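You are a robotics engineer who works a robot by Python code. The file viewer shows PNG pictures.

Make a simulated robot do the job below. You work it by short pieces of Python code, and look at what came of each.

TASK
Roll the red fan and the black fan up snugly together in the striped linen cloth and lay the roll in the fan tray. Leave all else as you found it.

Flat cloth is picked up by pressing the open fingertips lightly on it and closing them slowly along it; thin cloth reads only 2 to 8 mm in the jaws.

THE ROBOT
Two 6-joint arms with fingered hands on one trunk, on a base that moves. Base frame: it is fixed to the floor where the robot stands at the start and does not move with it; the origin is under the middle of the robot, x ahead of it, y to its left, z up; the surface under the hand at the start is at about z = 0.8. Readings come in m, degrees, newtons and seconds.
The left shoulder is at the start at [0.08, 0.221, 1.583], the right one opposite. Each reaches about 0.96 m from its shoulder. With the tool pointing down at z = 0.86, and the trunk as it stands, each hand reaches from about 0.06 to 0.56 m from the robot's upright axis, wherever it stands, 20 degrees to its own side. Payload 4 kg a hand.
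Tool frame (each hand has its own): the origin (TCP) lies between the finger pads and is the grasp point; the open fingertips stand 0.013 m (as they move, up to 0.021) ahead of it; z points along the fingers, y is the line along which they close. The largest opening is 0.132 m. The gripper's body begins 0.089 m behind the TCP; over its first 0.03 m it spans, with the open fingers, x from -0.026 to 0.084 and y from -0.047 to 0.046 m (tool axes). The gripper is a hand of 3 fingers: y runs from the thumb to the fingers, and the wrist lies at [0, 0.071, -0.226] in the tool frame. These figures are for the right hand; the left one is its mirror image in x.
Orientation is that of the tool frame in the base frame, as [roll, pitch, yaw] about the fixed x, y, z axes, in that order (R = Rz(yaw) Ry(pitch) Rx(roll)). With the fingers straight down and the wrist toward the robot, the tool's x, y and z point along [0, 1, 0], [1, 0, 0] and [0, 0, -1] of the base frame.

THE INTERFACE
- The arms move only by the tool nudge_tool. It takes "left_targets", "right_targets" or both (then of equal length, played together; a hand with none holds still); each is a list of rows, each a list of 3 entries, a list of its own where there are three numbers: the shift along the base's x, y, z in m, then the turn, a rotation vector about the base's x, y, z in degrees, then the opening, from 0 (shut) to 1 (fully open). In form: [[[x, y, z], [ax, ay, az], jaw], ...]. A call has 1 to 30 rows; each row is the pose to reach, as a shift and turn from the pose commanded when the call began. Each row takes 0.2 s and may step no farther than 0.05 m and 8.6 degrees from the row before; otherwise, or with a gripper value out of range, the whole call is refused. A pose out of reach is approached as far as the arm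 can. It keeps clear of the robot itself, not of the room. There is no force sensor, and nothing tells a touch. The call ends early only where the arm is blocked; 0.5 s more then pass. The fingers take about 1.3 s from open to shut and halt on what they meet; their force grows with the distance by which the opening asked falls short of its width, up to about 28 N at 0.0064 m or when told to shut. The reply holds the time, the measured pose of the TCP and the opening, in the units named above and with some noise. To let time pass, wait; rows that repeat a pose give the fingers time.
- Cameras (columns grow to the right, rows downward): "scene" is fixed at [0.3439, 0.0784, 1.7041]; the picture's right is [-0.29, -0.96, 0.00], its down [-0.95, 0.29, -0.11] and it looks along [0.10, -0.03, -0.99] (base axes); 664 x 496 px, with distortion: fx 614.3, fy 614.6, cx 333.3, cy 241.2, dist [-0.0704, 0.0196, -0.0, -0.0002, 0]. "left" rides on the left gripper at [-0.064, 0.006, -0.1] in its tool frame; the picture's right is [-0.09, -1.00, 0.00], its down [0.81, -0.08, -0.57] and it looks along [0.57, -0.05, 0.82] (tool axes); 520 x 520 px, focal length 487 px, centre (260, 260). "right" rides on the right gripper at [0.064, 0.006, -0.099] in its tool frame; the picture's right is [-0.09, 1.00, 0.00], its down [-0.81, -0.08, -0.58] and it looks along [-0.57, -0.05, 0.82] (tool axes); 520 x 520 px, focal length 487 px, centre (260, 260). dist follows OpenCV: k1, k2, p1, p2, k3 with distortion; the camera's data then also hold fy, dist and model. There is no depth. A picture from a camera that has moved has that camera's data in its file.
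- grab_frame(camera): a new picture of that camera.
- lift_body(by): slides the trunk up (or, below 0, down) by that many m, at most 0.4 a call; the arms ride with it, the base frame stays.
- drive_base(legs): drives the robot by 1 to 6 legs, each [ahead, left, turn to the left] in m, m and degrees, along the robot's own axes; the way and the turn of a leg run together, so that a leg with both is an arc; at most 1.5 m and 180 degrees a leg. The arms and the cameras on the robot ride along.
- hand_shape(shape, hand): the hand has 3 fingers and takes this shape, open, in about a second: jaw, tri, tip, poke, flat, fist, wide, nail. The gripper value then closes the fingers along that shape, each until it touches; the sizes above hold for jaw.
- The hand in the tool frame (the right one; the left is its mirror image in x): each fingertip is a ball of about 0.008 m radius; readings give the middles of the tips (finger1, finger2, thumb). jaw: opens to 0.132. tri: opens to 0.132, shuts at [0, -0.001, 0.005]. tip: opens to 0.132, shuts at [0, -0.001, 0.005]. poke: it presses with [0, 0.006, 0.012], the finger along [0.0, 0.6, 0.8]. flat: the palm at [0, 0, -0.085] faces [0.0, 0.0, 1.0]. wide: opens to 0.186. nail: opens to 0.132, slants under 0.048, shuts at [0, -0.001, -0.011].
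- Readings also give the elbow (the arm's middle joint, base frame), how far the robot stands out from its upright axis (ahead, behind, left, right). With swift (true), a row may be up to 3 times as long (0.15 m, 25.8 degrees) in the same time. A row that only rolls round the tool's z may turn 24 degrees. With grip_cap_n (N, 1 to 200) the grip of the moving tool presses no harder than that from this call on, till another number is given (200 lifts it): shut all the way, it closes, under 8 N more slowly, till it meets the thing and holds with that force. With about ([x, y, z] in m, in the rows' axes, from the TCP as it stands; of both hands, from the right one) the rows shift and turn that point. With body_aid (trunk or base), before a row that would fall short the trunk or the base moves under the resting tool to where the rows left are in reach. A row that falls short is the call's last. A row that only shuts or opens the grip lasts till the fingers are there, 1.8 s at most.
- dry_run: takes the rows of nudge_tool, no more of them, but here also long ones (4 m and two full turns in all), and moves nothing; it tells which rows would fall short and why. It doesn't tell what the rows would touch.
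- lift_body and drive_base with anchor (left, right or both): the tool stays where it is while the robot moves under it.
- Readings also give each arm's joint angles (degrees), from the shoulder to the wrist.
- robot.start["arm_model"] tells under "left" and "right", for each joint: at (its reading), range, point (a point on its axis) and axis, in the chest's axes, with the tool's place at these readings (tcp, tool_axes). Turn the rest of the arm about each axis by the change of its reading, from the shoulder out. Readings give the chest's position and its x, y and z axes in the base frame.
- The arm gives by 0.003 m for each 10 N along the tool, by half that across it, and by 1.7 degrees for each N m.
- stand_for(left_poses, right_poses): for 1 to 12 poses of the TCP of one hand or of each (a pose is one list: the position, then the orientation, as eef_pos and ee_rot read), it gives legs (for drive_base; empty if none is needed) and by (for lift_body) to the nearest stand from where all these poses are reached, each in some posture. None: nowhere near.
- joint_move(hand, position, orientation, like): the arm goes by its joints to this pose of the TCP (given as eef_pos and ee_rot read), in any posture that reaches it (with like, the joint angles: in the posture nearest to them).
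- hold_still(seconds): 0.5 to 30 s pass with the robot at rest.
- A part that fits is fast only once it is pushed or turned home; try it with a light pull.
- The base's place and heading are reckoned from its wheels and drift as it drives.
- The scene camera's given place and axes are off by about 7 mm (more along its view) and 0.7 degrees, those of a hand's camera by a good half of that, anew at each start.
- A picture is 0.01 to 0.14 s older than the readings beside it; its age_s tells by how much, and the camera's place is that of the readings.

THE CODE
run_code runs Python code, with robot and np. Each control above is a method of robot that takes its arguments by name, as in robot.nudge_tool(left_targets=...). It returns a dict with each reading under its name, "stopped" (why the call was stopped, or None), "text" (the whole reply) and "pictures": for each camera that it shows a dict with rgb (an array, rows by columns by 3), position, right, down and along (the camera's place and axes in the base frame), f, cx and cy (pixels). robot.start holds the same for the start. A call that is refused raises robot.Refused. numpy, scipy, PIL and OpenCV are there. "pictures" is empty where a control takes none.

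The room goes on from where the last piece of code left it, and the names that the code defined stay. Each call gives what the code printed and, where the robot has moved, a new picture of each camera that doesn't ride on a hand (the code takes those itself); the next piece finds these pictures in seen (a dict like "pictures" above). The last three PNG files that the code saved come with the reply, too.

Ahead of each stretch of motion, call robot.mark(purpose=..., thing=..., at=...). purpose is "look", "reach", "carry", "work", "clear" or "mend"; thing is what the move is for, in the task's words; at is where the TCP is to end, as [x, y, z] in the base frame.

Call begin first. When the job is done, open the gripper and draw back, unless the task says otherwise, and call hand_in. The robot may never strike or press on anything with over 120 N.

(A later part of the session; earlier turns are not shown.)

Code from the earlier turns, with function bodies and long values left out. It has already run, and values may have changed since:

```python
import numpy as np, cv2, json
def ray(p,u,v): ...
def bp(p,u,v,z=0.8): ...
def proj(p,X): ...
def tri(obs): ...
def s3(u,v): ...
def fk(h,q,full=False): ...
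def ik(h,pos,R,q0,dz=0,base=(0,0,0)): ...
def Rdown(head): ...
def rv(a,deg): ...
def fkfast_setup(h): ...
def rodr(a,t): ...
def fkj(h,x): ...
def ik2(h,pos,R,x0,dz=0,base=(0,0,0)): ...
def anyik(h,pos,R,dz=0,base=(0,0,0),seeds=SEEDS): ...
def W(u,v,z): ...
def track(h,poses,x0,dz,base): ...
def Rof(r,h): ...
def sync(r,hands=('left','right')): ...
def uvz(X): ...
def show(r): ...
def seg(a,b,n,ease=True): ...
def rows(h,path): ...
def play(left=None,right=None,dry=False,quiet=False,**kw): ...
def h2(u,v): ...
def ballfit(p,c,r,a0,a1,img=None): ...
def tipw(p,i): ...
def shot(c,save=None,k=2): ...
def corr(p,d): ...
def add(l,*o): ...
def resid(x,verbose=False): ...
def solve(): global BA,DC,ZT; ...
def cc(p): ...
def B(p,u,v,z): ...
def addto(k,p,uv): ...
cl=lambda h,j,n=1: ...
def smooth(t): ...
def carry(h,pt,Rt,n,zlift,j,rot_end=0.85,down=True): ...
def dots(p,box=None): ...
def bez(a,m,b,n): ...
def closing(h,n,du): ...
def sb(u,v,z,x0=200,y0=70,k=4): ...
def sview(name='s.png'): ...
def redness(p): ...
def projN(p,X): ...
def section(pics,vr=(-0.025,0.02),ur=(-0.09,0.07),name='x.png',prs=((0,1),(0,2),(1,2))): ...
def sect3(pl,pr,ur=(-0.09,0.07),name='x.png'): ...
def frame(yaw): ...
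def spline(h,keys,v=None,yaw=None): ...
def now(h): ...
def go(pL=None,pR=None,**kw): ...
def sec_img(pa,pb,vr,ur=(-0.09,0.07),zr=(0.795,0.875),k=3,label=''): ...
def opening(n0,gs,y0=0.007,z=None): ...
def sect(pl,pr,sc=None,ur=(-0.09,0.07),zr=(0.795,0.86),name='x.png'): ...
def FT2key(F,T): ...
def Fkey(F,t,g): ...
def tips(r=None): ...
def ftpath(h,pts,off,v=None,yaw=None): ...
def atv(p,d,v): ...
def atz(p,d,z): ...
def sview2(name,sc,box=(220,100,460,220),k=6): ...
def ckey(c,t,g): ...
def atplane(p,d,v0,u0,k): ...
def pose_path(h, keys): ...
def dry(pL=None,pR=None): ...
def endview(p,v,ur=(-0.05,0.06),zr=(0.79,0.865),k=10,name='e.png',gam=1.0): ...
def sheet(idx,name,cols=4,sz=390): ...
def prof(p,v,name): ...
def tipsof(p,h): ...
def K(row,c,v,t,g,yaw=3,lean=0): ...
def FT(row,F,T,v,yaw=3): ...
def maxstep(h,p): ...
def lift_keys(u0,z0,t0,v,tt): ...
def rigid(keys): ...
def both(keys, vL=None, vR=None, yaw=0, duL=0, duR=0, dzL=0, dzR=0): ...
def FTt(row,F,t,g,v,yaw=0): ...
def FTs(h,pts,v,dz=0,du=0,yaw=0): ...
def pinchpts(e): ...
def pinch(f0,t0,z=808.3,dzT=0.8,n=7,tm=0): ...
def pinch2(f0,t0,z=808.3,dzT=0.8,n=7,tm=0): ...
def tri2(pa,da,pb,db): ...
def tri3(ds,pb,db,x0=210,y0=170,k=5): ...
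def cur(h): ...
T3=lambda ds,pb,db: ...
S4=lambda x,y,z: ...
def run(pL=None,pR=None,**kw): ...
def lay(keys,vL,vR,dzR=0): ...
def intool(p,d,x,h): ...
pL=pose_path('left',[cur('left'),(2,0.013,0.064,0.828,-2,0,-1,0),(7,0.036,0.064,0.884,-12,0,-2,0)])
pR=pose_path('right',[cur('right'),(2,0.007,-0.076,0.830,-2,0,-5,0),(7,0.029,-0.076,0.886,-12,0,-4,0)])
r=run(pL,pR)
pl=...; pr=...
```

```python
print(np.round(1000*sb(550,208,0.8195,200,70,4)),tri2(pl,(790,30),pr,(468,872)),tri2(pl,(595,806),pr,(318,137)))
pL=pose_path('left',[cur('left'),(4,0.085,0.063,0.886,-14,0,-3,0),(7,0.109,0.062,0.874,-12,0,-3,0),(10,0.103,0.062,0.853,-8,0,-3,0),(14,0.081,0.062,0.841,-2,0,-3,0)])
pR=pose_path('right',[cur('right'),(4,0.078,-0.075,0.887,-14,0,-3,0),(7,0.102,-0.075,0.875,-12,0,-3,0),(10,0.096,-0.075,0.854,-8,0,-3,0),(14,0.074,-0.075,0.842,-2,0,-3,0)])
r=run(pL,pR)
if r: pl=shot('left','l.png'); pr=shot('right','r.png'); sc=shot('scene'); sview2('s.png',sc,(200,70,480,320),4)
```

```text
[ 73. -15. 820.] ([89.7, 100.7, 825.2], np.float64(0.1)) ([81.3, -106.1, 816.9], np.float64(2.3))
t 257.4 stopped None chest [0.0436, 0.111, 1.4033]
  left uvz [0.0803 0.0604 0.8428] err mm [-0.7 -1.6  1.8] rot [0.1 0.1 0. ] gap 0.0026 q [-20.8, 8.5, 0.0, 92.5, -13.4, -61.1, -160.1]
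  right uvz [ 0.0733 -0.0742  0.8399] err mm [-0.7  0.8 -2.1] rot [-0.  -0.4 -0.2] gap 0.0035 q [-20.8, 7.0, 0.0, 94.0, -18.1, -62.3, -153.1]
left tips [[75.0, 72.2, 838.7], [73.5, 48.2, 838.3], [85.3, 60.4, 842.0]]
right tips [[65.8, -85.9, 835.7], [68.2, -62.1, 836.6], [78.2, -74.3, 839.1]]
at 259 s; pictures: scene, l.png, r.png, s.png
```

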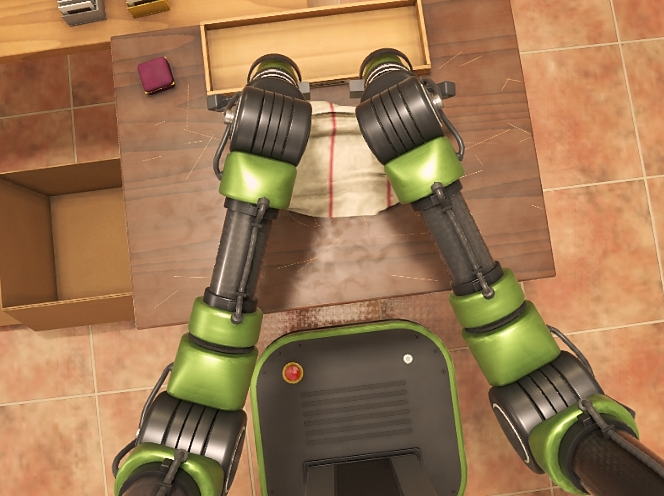

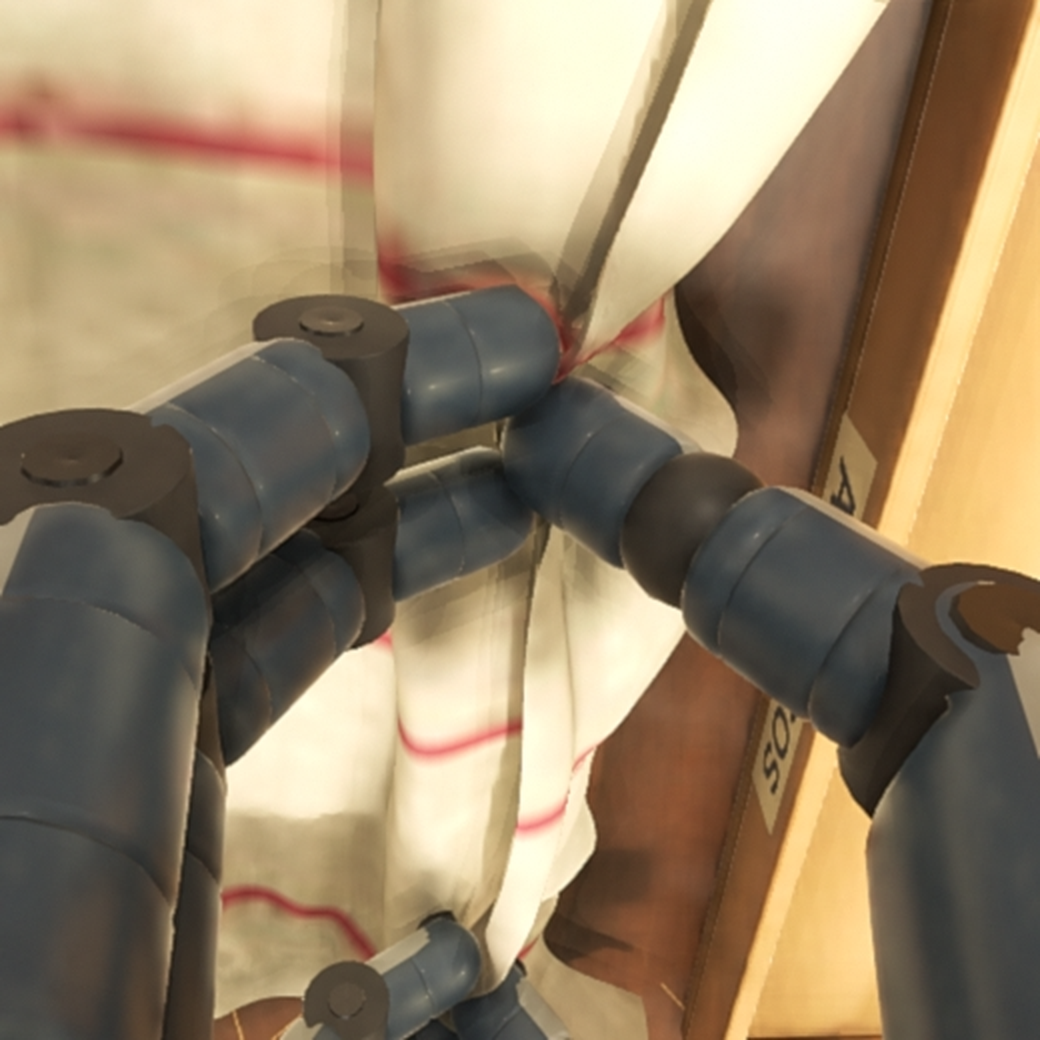

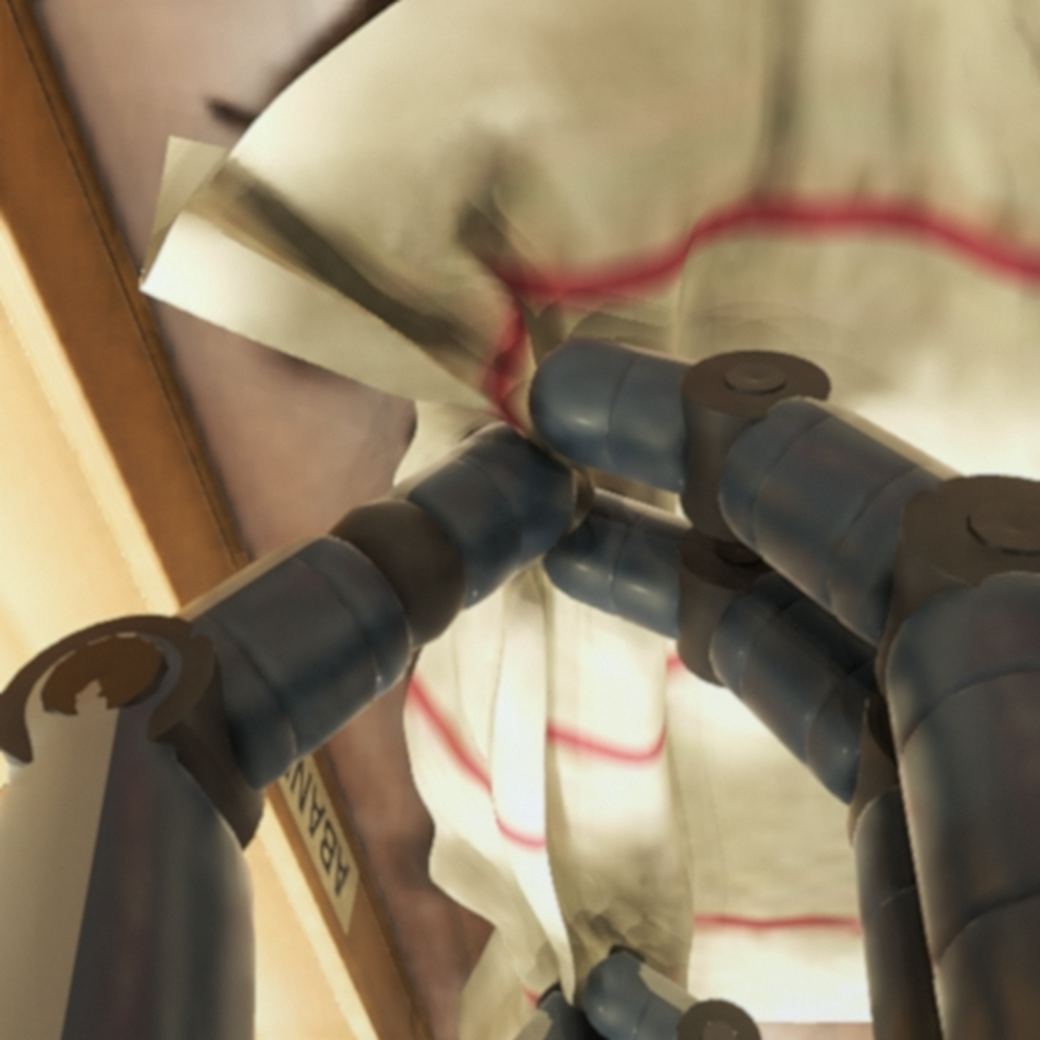

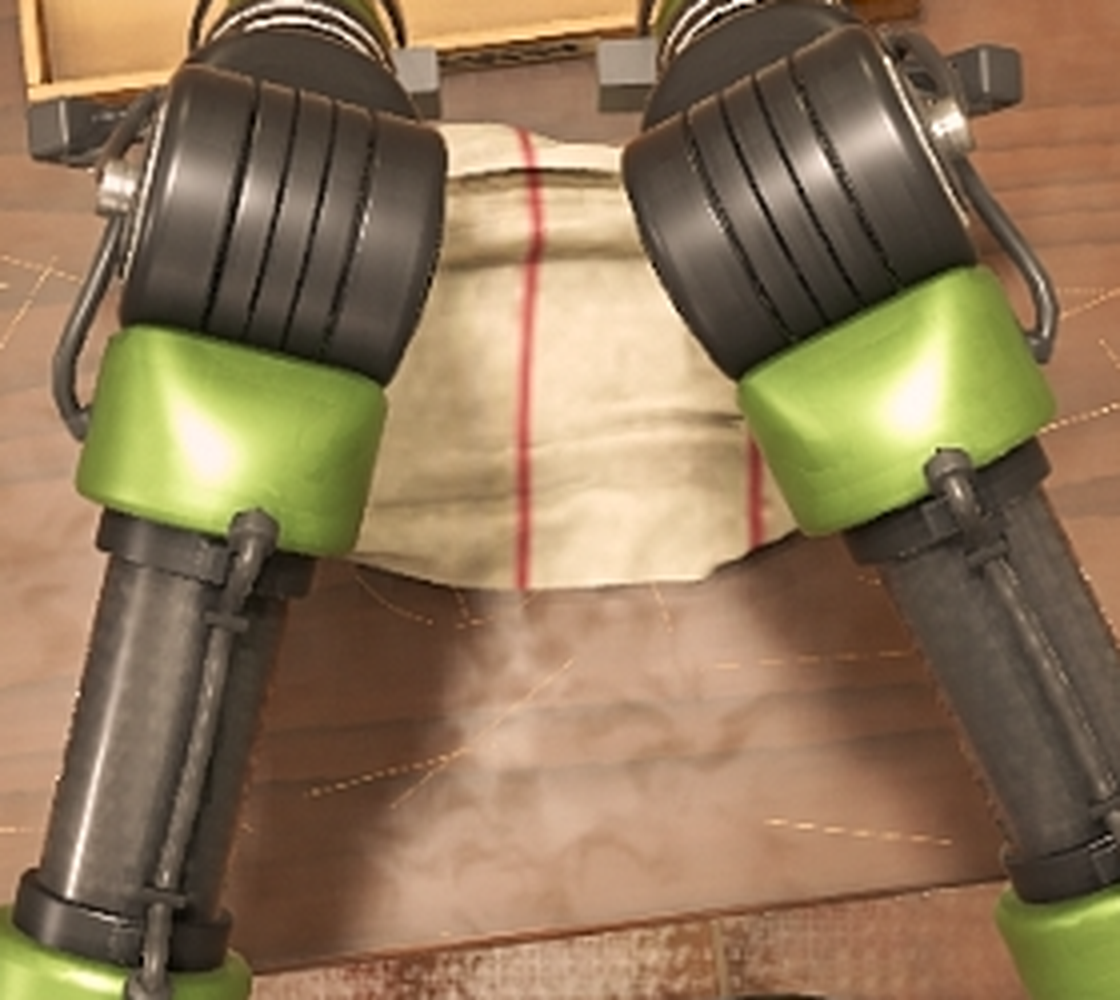

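```python
robot.mark(purpose='reach',thing='fans under the cloth border',at=[float(x) for x in W(0.080,0.059,0.815)])
pL=pose_path('left',[cur('left'),K(1,(79,836),0.062,-1,3,-3),K(5,(79.5,839),0.060,0,44,-2.5)])
pR=pose_path('right',[cur('right'),K(1,(72.5,837),-0.075,-1,3,-3),K(5,(74.5,841),-0.070,0,44,-2.5)])
r=run(pL,pR)
if r: pl=shot('left','l.png'); pr=shot('right','r.png'); sc=shot('scene'); sview2('s.png',sc,(200,70,480,320),4)
```

```text
t 260.4 stopped None chest [0.0437, 0.1114, 1.4038]
  left uvz [0.0806 0.0601 0.844 ] err mm [1.1 0.1 0.4] rot [ 0.2 -0.1 -0. ] gap 0.0435 q [-20.9, 9.6, 0.0, 91.7, -13.2, -63.2, -159.8]
  right uvz [ 0.0739 -0.0696  0.8447] err mm [-0.6  0.4 -0.9] rot [-0.3 -0.7 -0.2] gap 0.0431 q [-21.0, 8.5, 0.0, 93.1, -17.2, -64.6, -154.1]
left tips [[51.2, 73.5, 839.4], [49.8, 49.0, 838.2], [111.4, 59.4, 839.8]]
right tips [[43.3, -79.7, 839.0], [44.7, -56.4, 837.9], [104.8, -71.3, 841.9]]
at 260 s; pictures: scene, l.png, r.png, s.png
```

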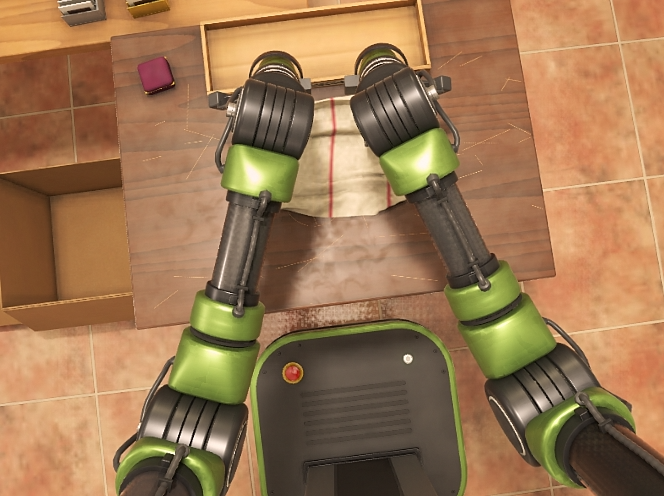

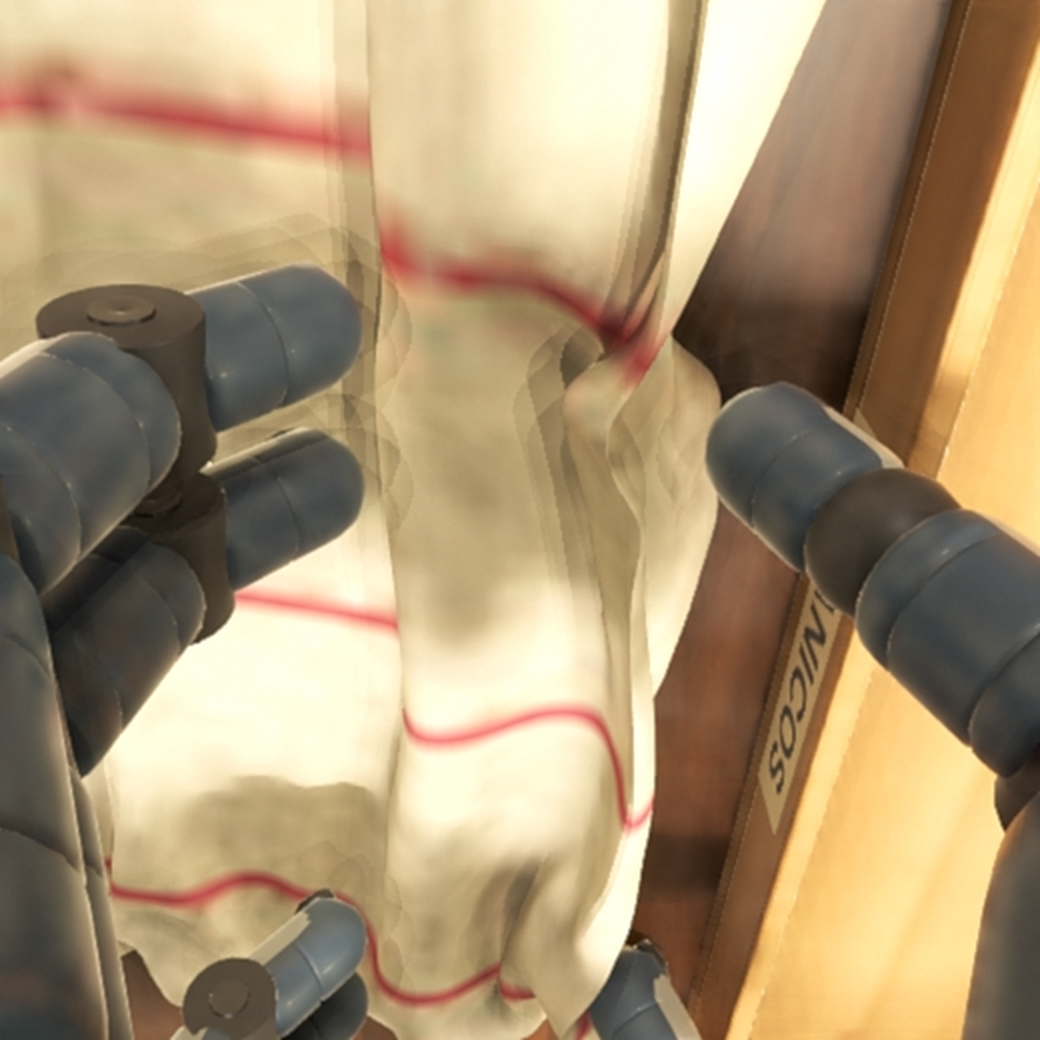

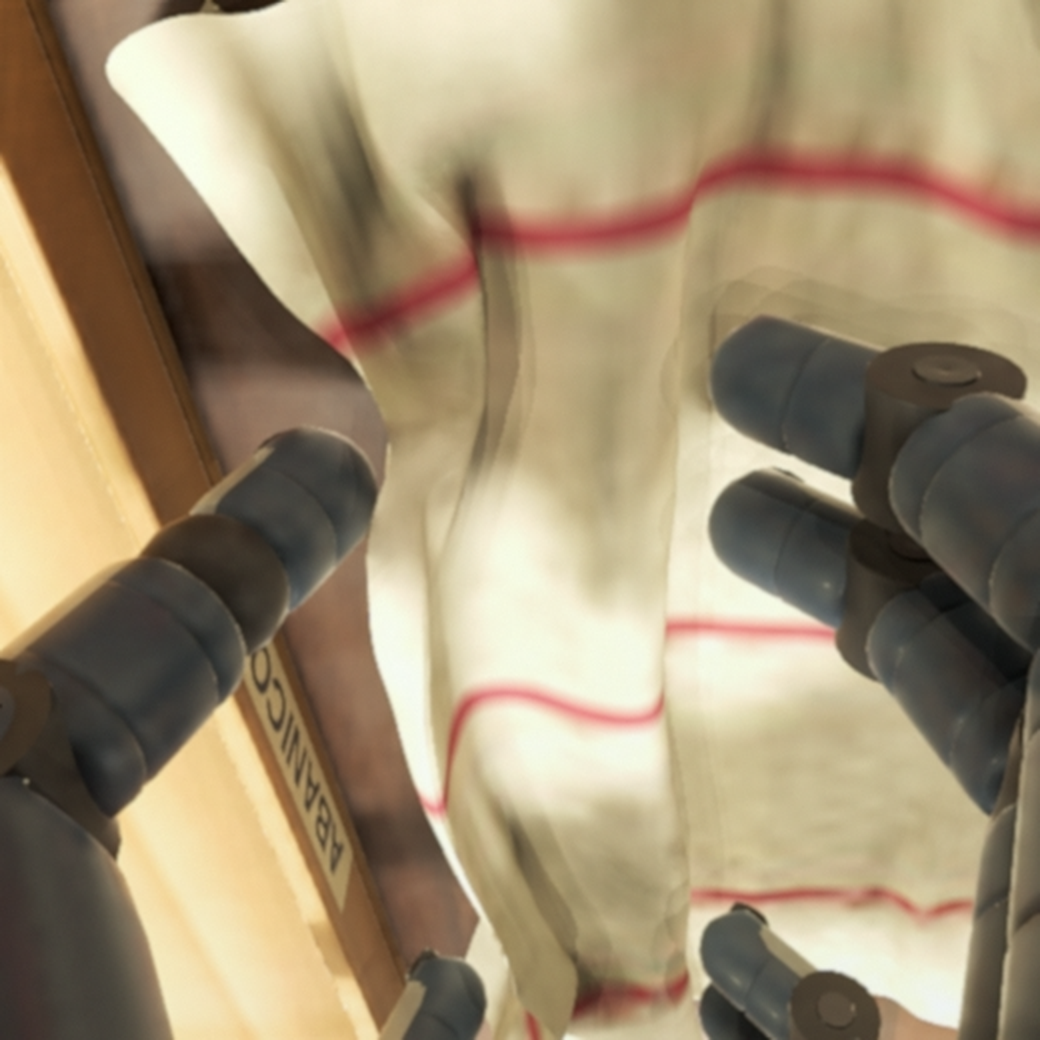

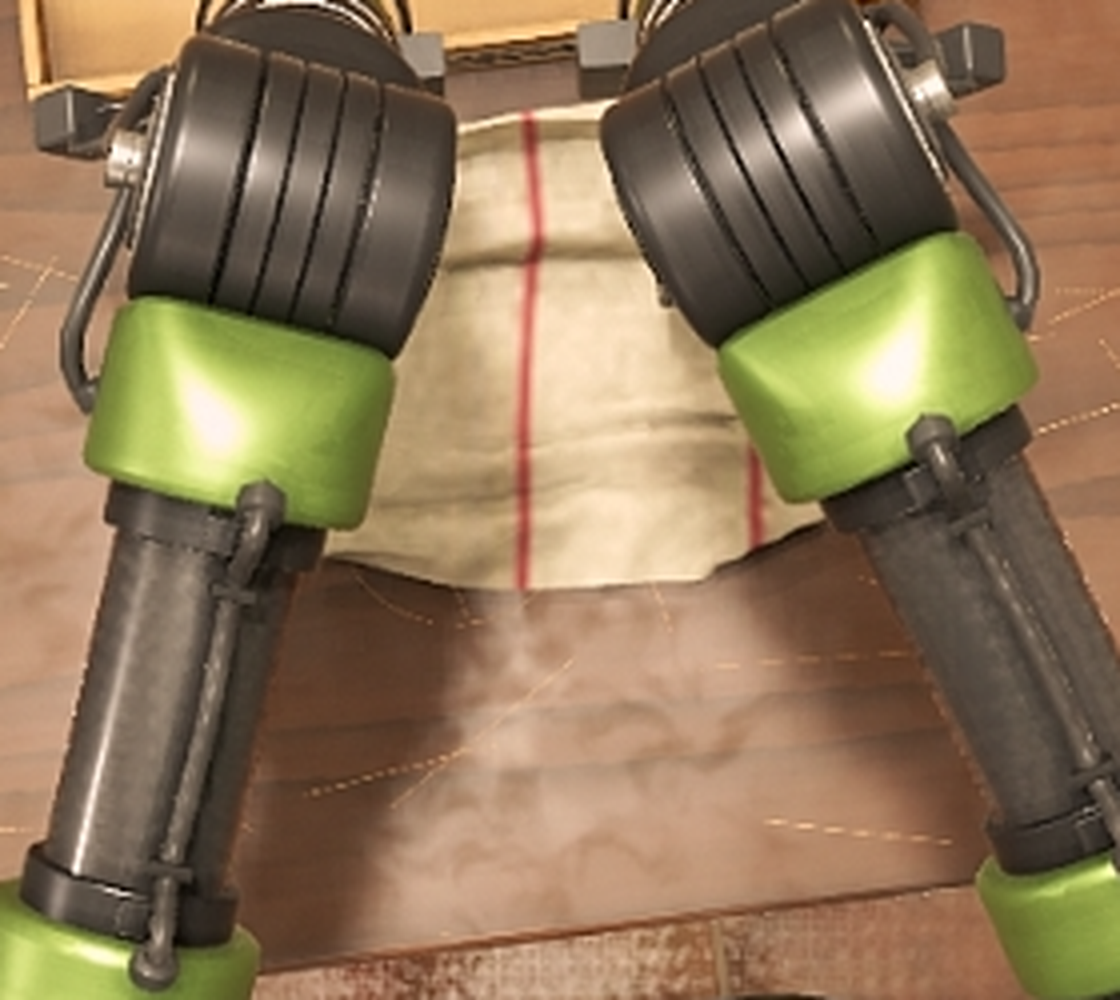

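```python
for a,b in [((237,597),(835,635)),((397,625),(668,627)),((405,712),(662,700)),((430,740),(637,719)),((500,728),(575,708)),((570,712),(510,692)),((605,730),(460,720)),((628,825),(443,812)),((652,805),(422,800))]:
    print(a,b,tri2(pl,a,pr,b))
print('L stripe',tri2(pl,(385,230),pr,(685,985)),tri2(pl,(610,335),pr,(580,1005)),tri2(pl,(640,375),pr,(535,1035)))
print('R stripe',tri2(pl,(370,930),pr,(700,195)),tri2(pl,(410,1000),pr,(640,228)),tri2(pl,(497,975),pr,(480,232)),tri2(pl,(250,877),pr,(830,170)))
for d in [(107,65),(320,335),(385,420),(368,600),(420,800)]: print('R',d,atz(pr,d,0.805),atz(pr,d,0.82),atz(pr,d,0.835))
for d in [(825,5),(675,335),(718,400),(712,540),(655,690)]: print('L',d,atz(pl,d,0.805),atz(pl,d,0.82),atz(pl,d,0.835))
for x,y in [(523,590),(330,555),(715,570),(820,525),(525,490),(530,425),(530,262)]: print((x,y),np.round(1000*sb(x,y,0.81,200,70,4)))
```

```text
(237, 597) (835, 635) ([25.1, -0.0, 806.0], np.float64(4.5))
(397, 625) (668, 627) ([56.7, -5.5, 805.7], np.float64(2.2))
(405, 712) (662, 700) ([60.3, -7.1, 827.0], np.float64(2.3))
(430, 740) (637, 719) ([65.1, -8.3, 832.2], np.float64(2.3))
(500, 728) (575, 708) ([76.7, -8.5, 828.6], np.float64(3.8))
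(570, 712) (510, 692) ([89.0, -8.7, 823.6], np.float64(4.8))
(605, 730) (460, 720) ([96.6, -7.9, 828.6], np.float64(1.7))
(628, 825) (443, 812) ([98.6, -7.7, 848.9], np.float64(2.4))
(652, 805) (422, 800) ([102.7, -6.8, 845.4], np.float64(2.5))
L stripe ([59.8, 81.9, 829.9], np.float64(2.3)) ([85.7, 73.4, 838.3], np.float64(6.9)) ([92.2, 71.3, 844.9], np.float64(0.4))
R stripe ([49.4, -93.4, 817.1], np.float64(1.9)) ([59.7, -95.3, 832.8], np.float64(3.3)) ([79.7, -95.2, 826.2], np.float64(2.6)) ([23.6, -90.1, 805.0], np.float64(7.9))
R (107, 65) [ 128.5 -118.4  805. ] [ 122.2 -120.2  820. ] [ 115.9 -122.   835. ]
R (320, 335) [109.  -74.9 805. ] [104.7 -81.1 820. ] [100.4 -87.3 835. ]
R (385, 420) [101.8 -58.  805. ] [ 98.2 -65.9 820. ] [ 94.6 -73.8 835. ]
R (368, 600) [113.6 -19.1 805. ] [108.8 -30.9 820. ] [104.  -42.8 835. ]
R (420, 800) [114.9  41.  805. ] [110.  23. 820.] [105.1   5.1 835. ]
L (825, 5) [116.6 106.  805. ] [112.4 107.9 820. ] [108.1 109.8 835. ]
L (675, 335) [103.6  58.3 805. ] [100.7  65.2 820. ] [ 97.8  72.1 835. ]
L (718, 400) [112.5  46.9 805. ] [108.6  55.  820. ] [104.8  63.1 835. ]
L (712, 540) [116.3  17.8 805. ] [112.1  28.9 820. ] [107.8  40.1 835. ]
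L (655, 690) [110.9 -21.5 805. ] [107.2  -6.3 820. ] [103.5   8.9 835. ]
(523, 590) [-64.  10. 810.]
(330, 555) [-43.  78. 810.]
(715, 570) [-64. -59. 810.]
(820, 525) [-52. -99. 810.]
(525, 490) [-27.   5. 810.]
(530, 425) [ -4.   1. 810.]
(530, 262) [ 57.  -6. 810.]
at 260 s; pictures: none, as the robot has not moved
```

```python
robot.mark(purpose='work',thing='striped linen cloth',at=[float(x) for x in W(-0.02,0.072,0.815)])
def kt(row,T,v,t,g,yaw,lean=0):
    # key from the thumb ball's place (u,z in mm)
    t_=np.radians(t); h=g/2+8.5; return K(row,(T[0]-h*np.cos(t_),T[1]+h*np.sin(t_)-0.6),v,t,g,yaw,lean)
pL=pose_path('left',[cur('left'),K(3,(77,862),0.061,0,42,-2),K(7,(32,858),0.069,4,22,-1),kt(10,(33,818),0.072,6,16,0),kt(12,(32,808.2),0.072,6,16,0),kt(13,(29,808.0),0.072,6,16,0),kt(18,(-5,808.0),0.073,6,16,0)])
pR=pose_path('right',[cur('right'),K(3,(72,863),-0.071,0,42,-2),K(7,(26,859),-0.081,4,22,-1),kt(10,(27,819),-0.085,6,16,0),kt(12,(26,809.7),-0.085,6,16,0),kt(13,(23,809.5),-0.085,6,16,0),kt(18,(-11,809.5),-0.086,6,16,0)])
tipsof([pL[11],pL[-1]],'left')
r=run(pL,pR)
if r: pl=shot('left','l.png'); pr=shot('right','r.png'); sc=shot('scene'); sview2('s.png',sc,(200,70,480,320),4)
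```

```text
[[0, 60, 811], [0, 84, 811], [32, 72, 808]]
[[-37, 61, 810], [-37, 85, 810], [-5, 73, 808]]
t 264.6 stopped None chest [0.0413, 0.1118, 1.4035]
  left uvz [-0.02    0.0731  0.817 ] err mm [1.  0.1 3.3] rot [-0.1 -0.4  0.1] gap 0.0162 q [-23.4, -1.9, 0.0, 101.7, -13.8, -68.2, -155.1]
  right uvz [-0.0248 -0.0844  0.8162] err mm [2.1 1.6 1. ] rot [ 0.  -1.   0.1] gap 0.0156 q [-22.5, -3.6, 0.0, 103.4, -13.8, -67.5, -155.9]
left tips [[-37.0, 85.1, 813.7], [-36.8, 60.6, 814.4], [-2.4, 72.5, 811.2]]
right tips [[-41.3, -96.3, 811.3], [-41.1, -72.5, 812.5], [-7.6, -84.5, 810.1]]
at 265 s; pictures: scene, l.png, r.png, s.png
```

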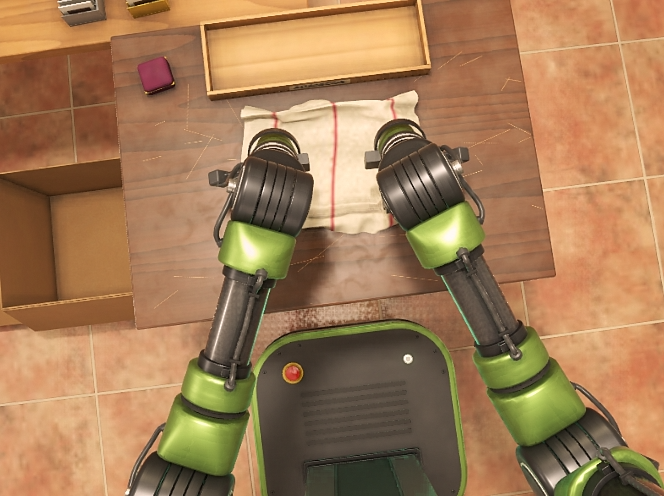

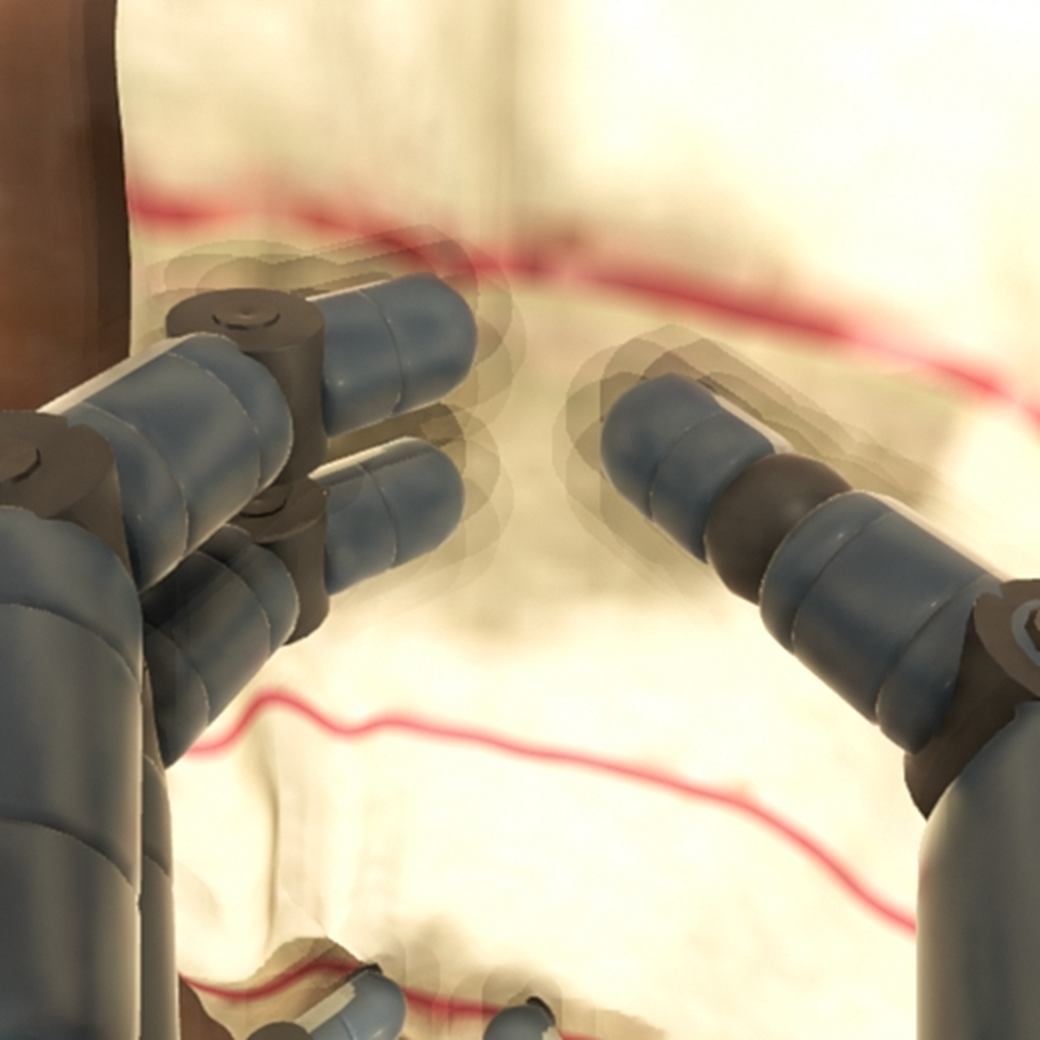

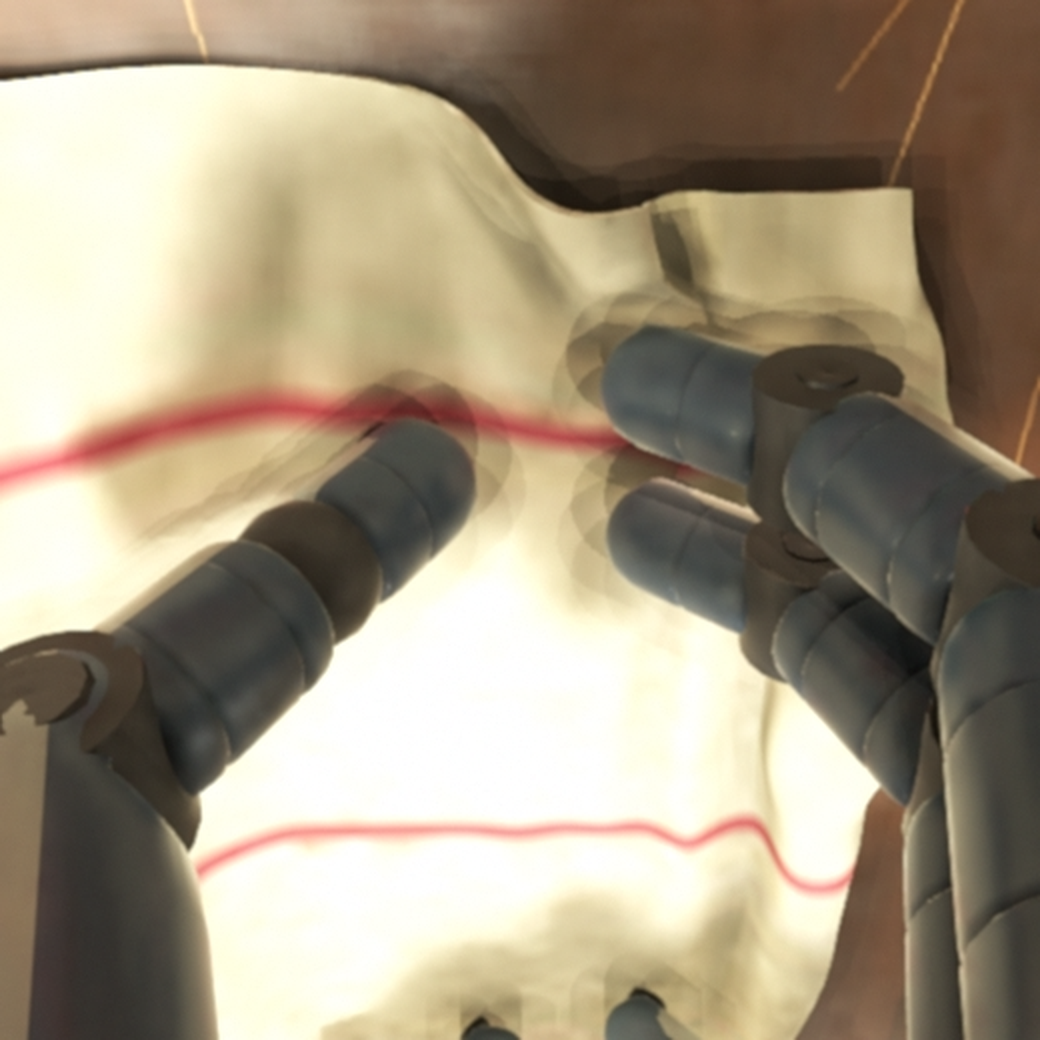

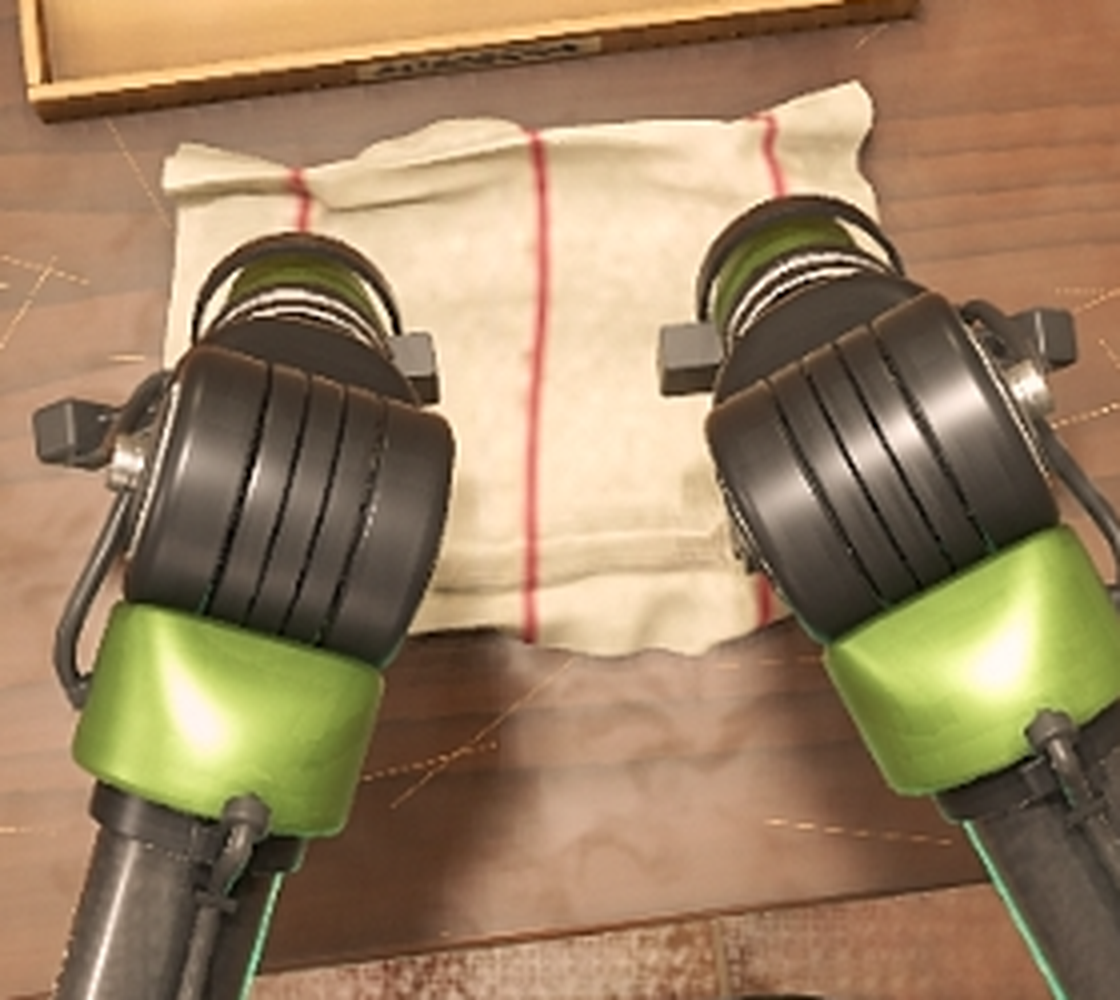

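```python
pL=pose_path('left',[cur('left'),kt(3,(-14,808.0),0.073,6,16,0)])
pR=pose_path('right',[cur('right'),kt(3,(-27,809.3),-0.086,6,16,0)])
r=run(pL,pR)
sc=shot('scene'); sview2('s.png',sc,(200,70,480,320),4)
robot.mark(purpose='reach',thing='fans under the cloth border',at=[float(x) for x in W(0.080,0.059,0.815)])
pL=pose_path('left',[cur('left'),K(3,(-20,838),0.072,4,20,0),K(8,(50,862),0.064,0,38,-2),K(11,(79,850),0.060,0,46,-2.5)])
pR=pose_path('right',[cur('right'),K(3,(-32,839),-0.085,4,20,0),K(8,(45,863),-0.075,0,38,-2),K(11,(74,851.5),-0.069,0,46,-2.5)])
r=run(pL,pR)
if r: pl=shot('left','l.png'); pr=shot('right','r.png')
```

```text
t 265.9 stopped None chest [0.0412, 0.1119, 1.4035]
  left uvz [-0.03    0.0731  0.8154] err mm [-0.1  0.1  1.7] rot [-0.2 -0.1  0. ] gap 0.0181 q [-24.0, -3.1, 0.0, 102.9, -14.1, -68.4, -154.5]
  right uvz [-0.0413 -0.0841  0.8153] err mm [1.7 1.9 0.3] rot [-0.1 -1.1  0.1] gap 0.0147 q [-23.6, -5.8, 0.0, 105.6, -14.4, -67.7, -154.8]
left tips [[-47.0, 85.1, 812.2], [-46.9, 60.6, 812.9], [-13.5, 73.3, 809.8]]
right tips [[-57.7, -96.0, 810.4], [-57.6, -72.2, 811.6], [-24.7, -84.2, 810.3]]
t 268.8 stopped None chest [0.043, 0.111, 1.4046]
  left uvz [0.0777 0.0588 0.8552] err mm [-1.3 -1.2  0.6] rot [-0.3  0.1  0.1] gap 0.0457 q [-20.8, 9.7, 0.0, 93.6, -12.6, -65.2, -160.3]
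  right uvz [ 0.0722 -0.0686  0.8549] err mm [-1.8  0.4 -1.2] rot [-0.3 -0.4  0.1] gap 0.0437 q [-21.1, 8.7, 0.0, 94.7, -16.6, -66.4, -155.0]
left tips [[47.4, 72.2, 850.2], [46.4, 47.8, 850.1], [110.2, 57.6, 850.8]]
right tips [[39.9, -79.7, 847.9], [41.7, -54.9, 850.6], [103.7, -69.6, 850.0]]
at 269 s; pictures: scene, s.png, l.png, r.png
```

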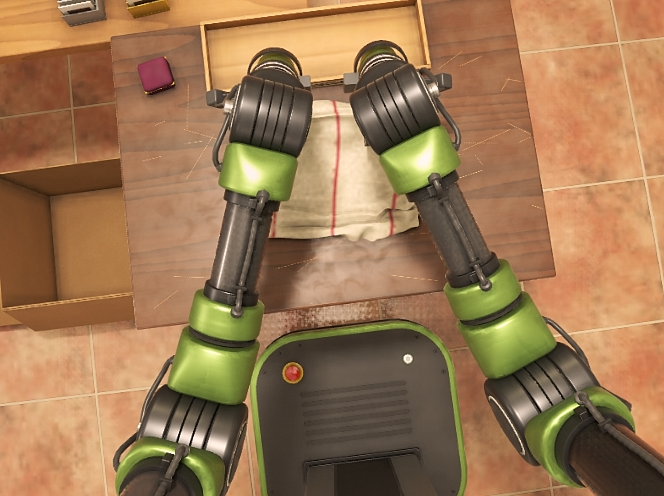

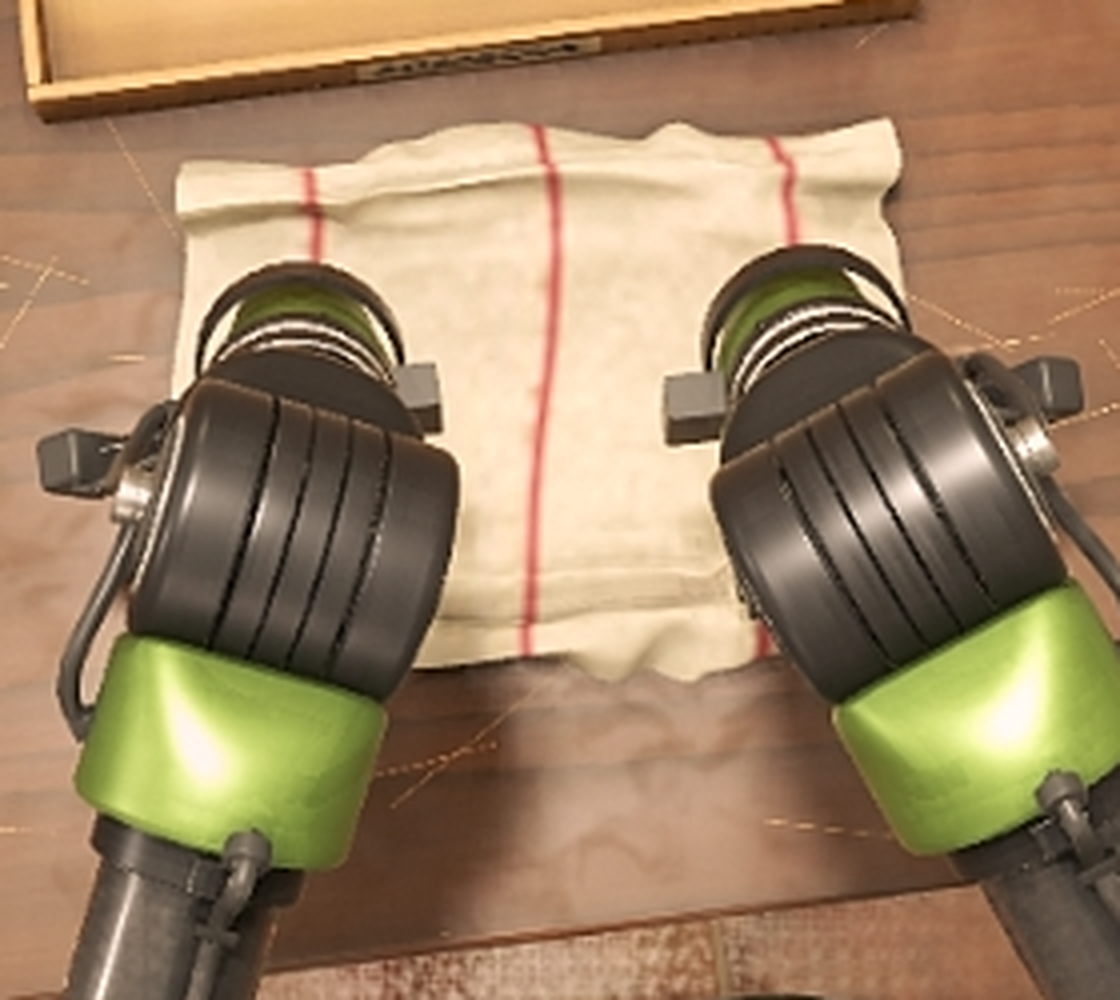

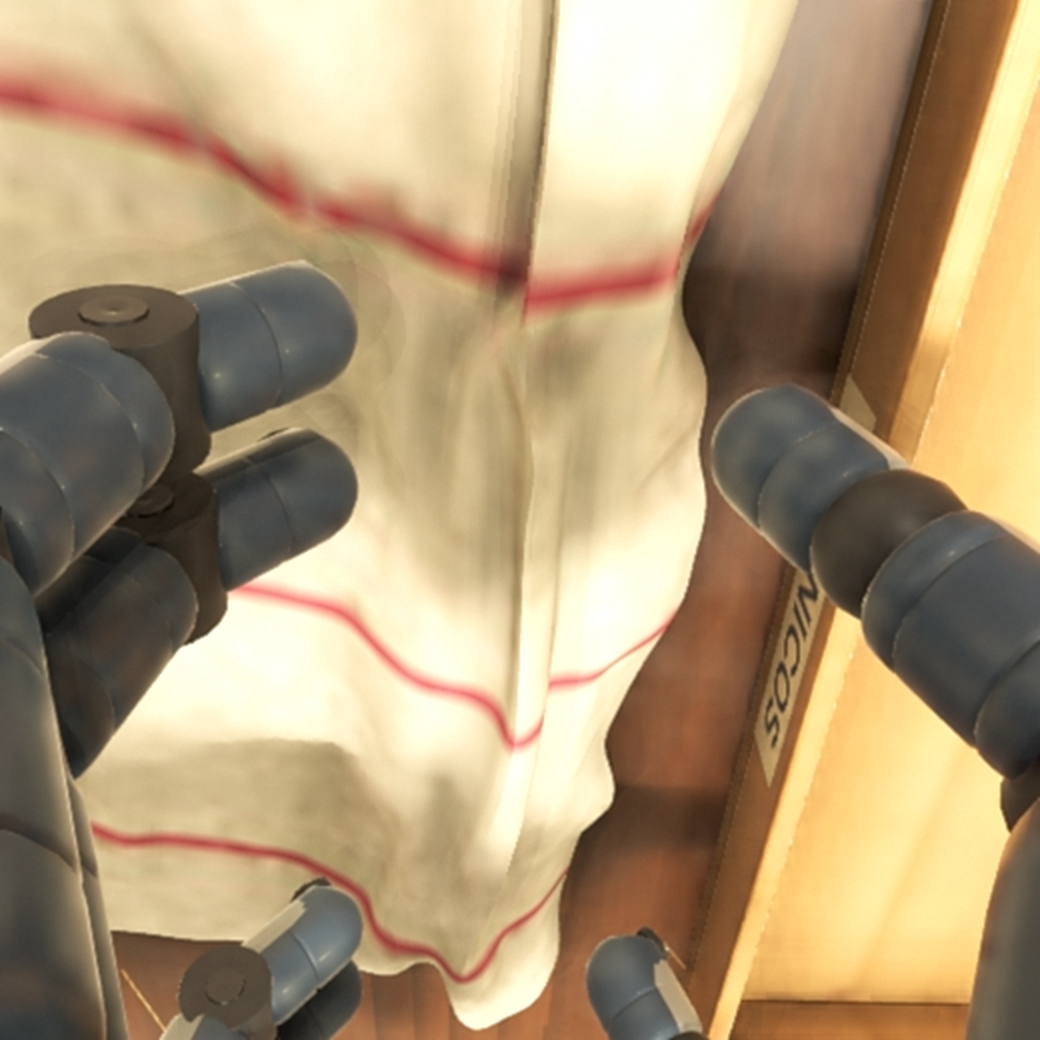

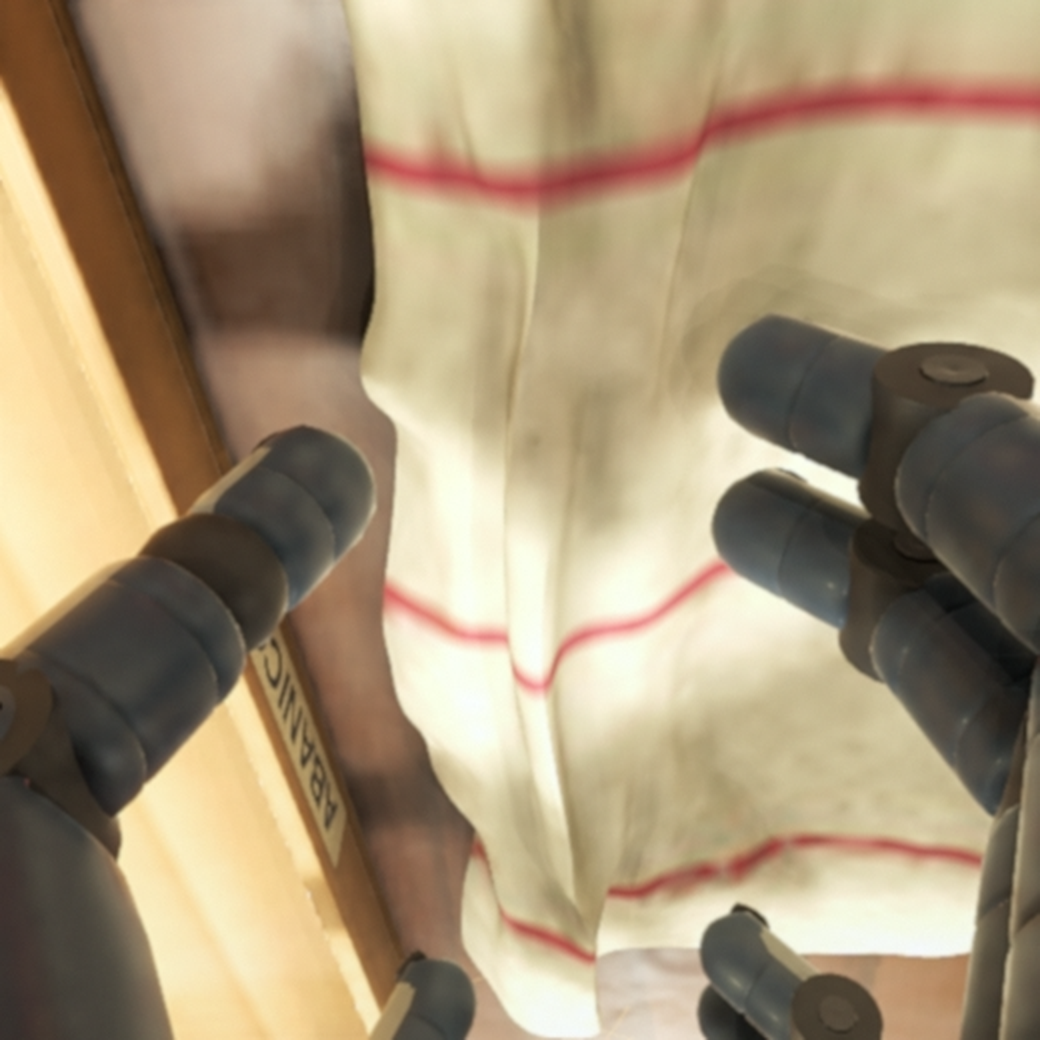

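```python
def stripe_pts(p,box,step=6):
    a=p['rgb'].astype(float); red=a[...,0]-(a[...,1]+a[...,2])/2; out=[]
    x0,y0,x1,y1=[int(b/2) for b in box]
    for x in range(x0,x1,step//2):
        col=red[y0:y1,x]*(a[y0:y1,x,0]>150)*(a[y0:y1,x,2]>a[y0:y1,x,1]-14); j=col.argmax()
        if col[j]>55:
            w=np.clip(col[max(j-3,0):j+4]-col[j]*.6,0,None); yy=y0+max(j-3,0)+(w*np.arange(len(w))).sum()/w.sum(); out.append((2*x+.5,2*yy+.5))
    return out
def profile(pa,boxa,pb,boxb):
    A=stripe_pts(pa,boxa,10); Bp=stripe_pts(pb,boxb,2); res=[]
    for a in A:
        c=[tri2(pa,a,pb,b) for b in Bp]; c=[x for x in c if abs(x[0][1]+8)<22]
        if c: res.append(min(c,key=lambda x:x[1]))
    return res
for x in profile(pl,(235,570,676,765),pr,(384,555,730,705)): print(x)
print(tri2(pl,(675,620),pr,(386,590)),tri2(pl,(515,746),pr,(538,688)),tri2(pl,(712,210),pr,(475,845)),tri2(pl,(528,303),pr,(595,958)),tri2(pl,(568,873),pr,(366,157)),tri2(pl,(462,978),pr,(535,190)))
```

```text
([32.0, -8.7, 804.3], np.float64(15.8))
([33.0, -9.0, 804.3], np.float64(13.8))
([34.0, -9.5, 804.4], np.float64(11.8))
([35.1, -10.0, 804.6], np.float64(9.8))
([36.1, -10.4, 804.8], np.float64(7.8))
([37.2, -10.8, 805.0], np.float64(5.8))
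([38.2, -11.2, 805.2], np.float64(3.8))
([39.3, -11.7, 805.5], np.float64(1.8))
([40.6, -12.0, 805.8], np.float64(0.1))
([42.7, -12.5, 806.4], np.float64(0.1))
([44.9, -12.5, 807.8], np.float64(0.0))
([47.3, -12.5, 810.0], np.float64(0.1))
([49.6, -13.0, 812.7], np.float64(0.1))
([52.2, -13.2, 815.6], np.float64(0.2))
([54.4, -13.5, 818.1], np.float64(0.1))
([56.6, -13.9, 820.1], np.float64(0.0))
([58.7, -14.2, 822.1], np.float64(0.1))
([61.0, -14.7, 823.4], np.float64(0.2))
([62.9, -15.0, 824.1], np.float64(0.1))
([64.9, -15.4, 824.6], np.float64(0.0))
([66.8, -15.5, 824.9], np.float64(0.1))
([68.9, -15.4, 825.3], np.float64(0.1))
([70.9, -15.4, 826.0], np.float64(0.1))
([72.8, -15.0, 827.0], np.float64(0.0))
([74.6, -14.7, 828.5], np.float64(0.4))
([77.1, -12.0, 833.3], np.float64(0.6))
([80.8, -16.0, 837.5], np.float64(0.2))
([82.5, -16.5, 836.3], np.float64(0.4))
([88.4, -14.6, 822.7], np.float64(0.1))
([90.4, -14.5, 822.3], np.float64(0.1))
([92.5, -14.7, 821.9], np.float64(0.2))
([94.5, -14.9, 821.3], np.float64(0.1))
([112.6, -13.2, 803.8], np.float64(3.8)) ([79.9, -15.4, 838.5], np.float64(1.9)) ([106.7, 73.8, 802.6], np.float64(2.5)) ([77.2, 71.3, 837.3], np.float64(2.3)) ([97.0, -100.3, 807.2], np.float64(3.2)) ([70.8, -100.6, 836.7], np.float64(2.9))
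at 269 s; pictures: none, as the robot has not moved
```

```python
pL=pose_path('left',[cur('left'),K(3,(79.5,830),0.058,0,39,-2.5),K(7,(79.5,811.2),0.057,0,38,-2.5),K(8,(79.5,810.4),0.057,0,36,-2.5),K(11,(79.5,810.2),0.057,0,26,-2.5)])
pR=pose_path('right',[cur('right'),K(3,(74.8,831.5),-0.067,0,39,-2.5),K(7,(74.8,812.7),-0.066,0,38,-2.5),K(8,(74.8,811.9),-0.066,0,36,-2.5),K(11,(74.8,811.7),-0.066,0,26,-2.5)])
r=run(pL,pR,grip_cap_n=7)
if r: pl=shot('left','l.png'); pr=shot('right','r.png')
```

```text
t 271.9 stopped None chest [0.0425, 0.1111, 1.4047]
  left uvz [0.079  0.0549 0.8158] err mm [-0.5 -2.1  1. ] rot [-0.3  0.1  0.1] gap 0.0346 q [-21.2, 9.7, 0.0, 87.0, -13.7, -58.9, -158.1]
  right uvz [ 0.0751 -0.0658  0.816 ] err mm [ 0.3  0.2 -0.3] rot [-0.3 -0.4  0.1] gap 0.0351 q [-21.4, 8.7, 0.0, 88.2, -17.7, -60.2, -152.6]
left tips [[55.8, 67.1, 811.6], [54.6, 44.1, 810.7], [102.9, 53.8, 813.5]]
right tips [[51.3, -76.7, 810.8], [50.5, -52.3, 811.1], [98.9, -66.9, 813.5]]
at 273 s; pictures: scene, l.png, r.png
```

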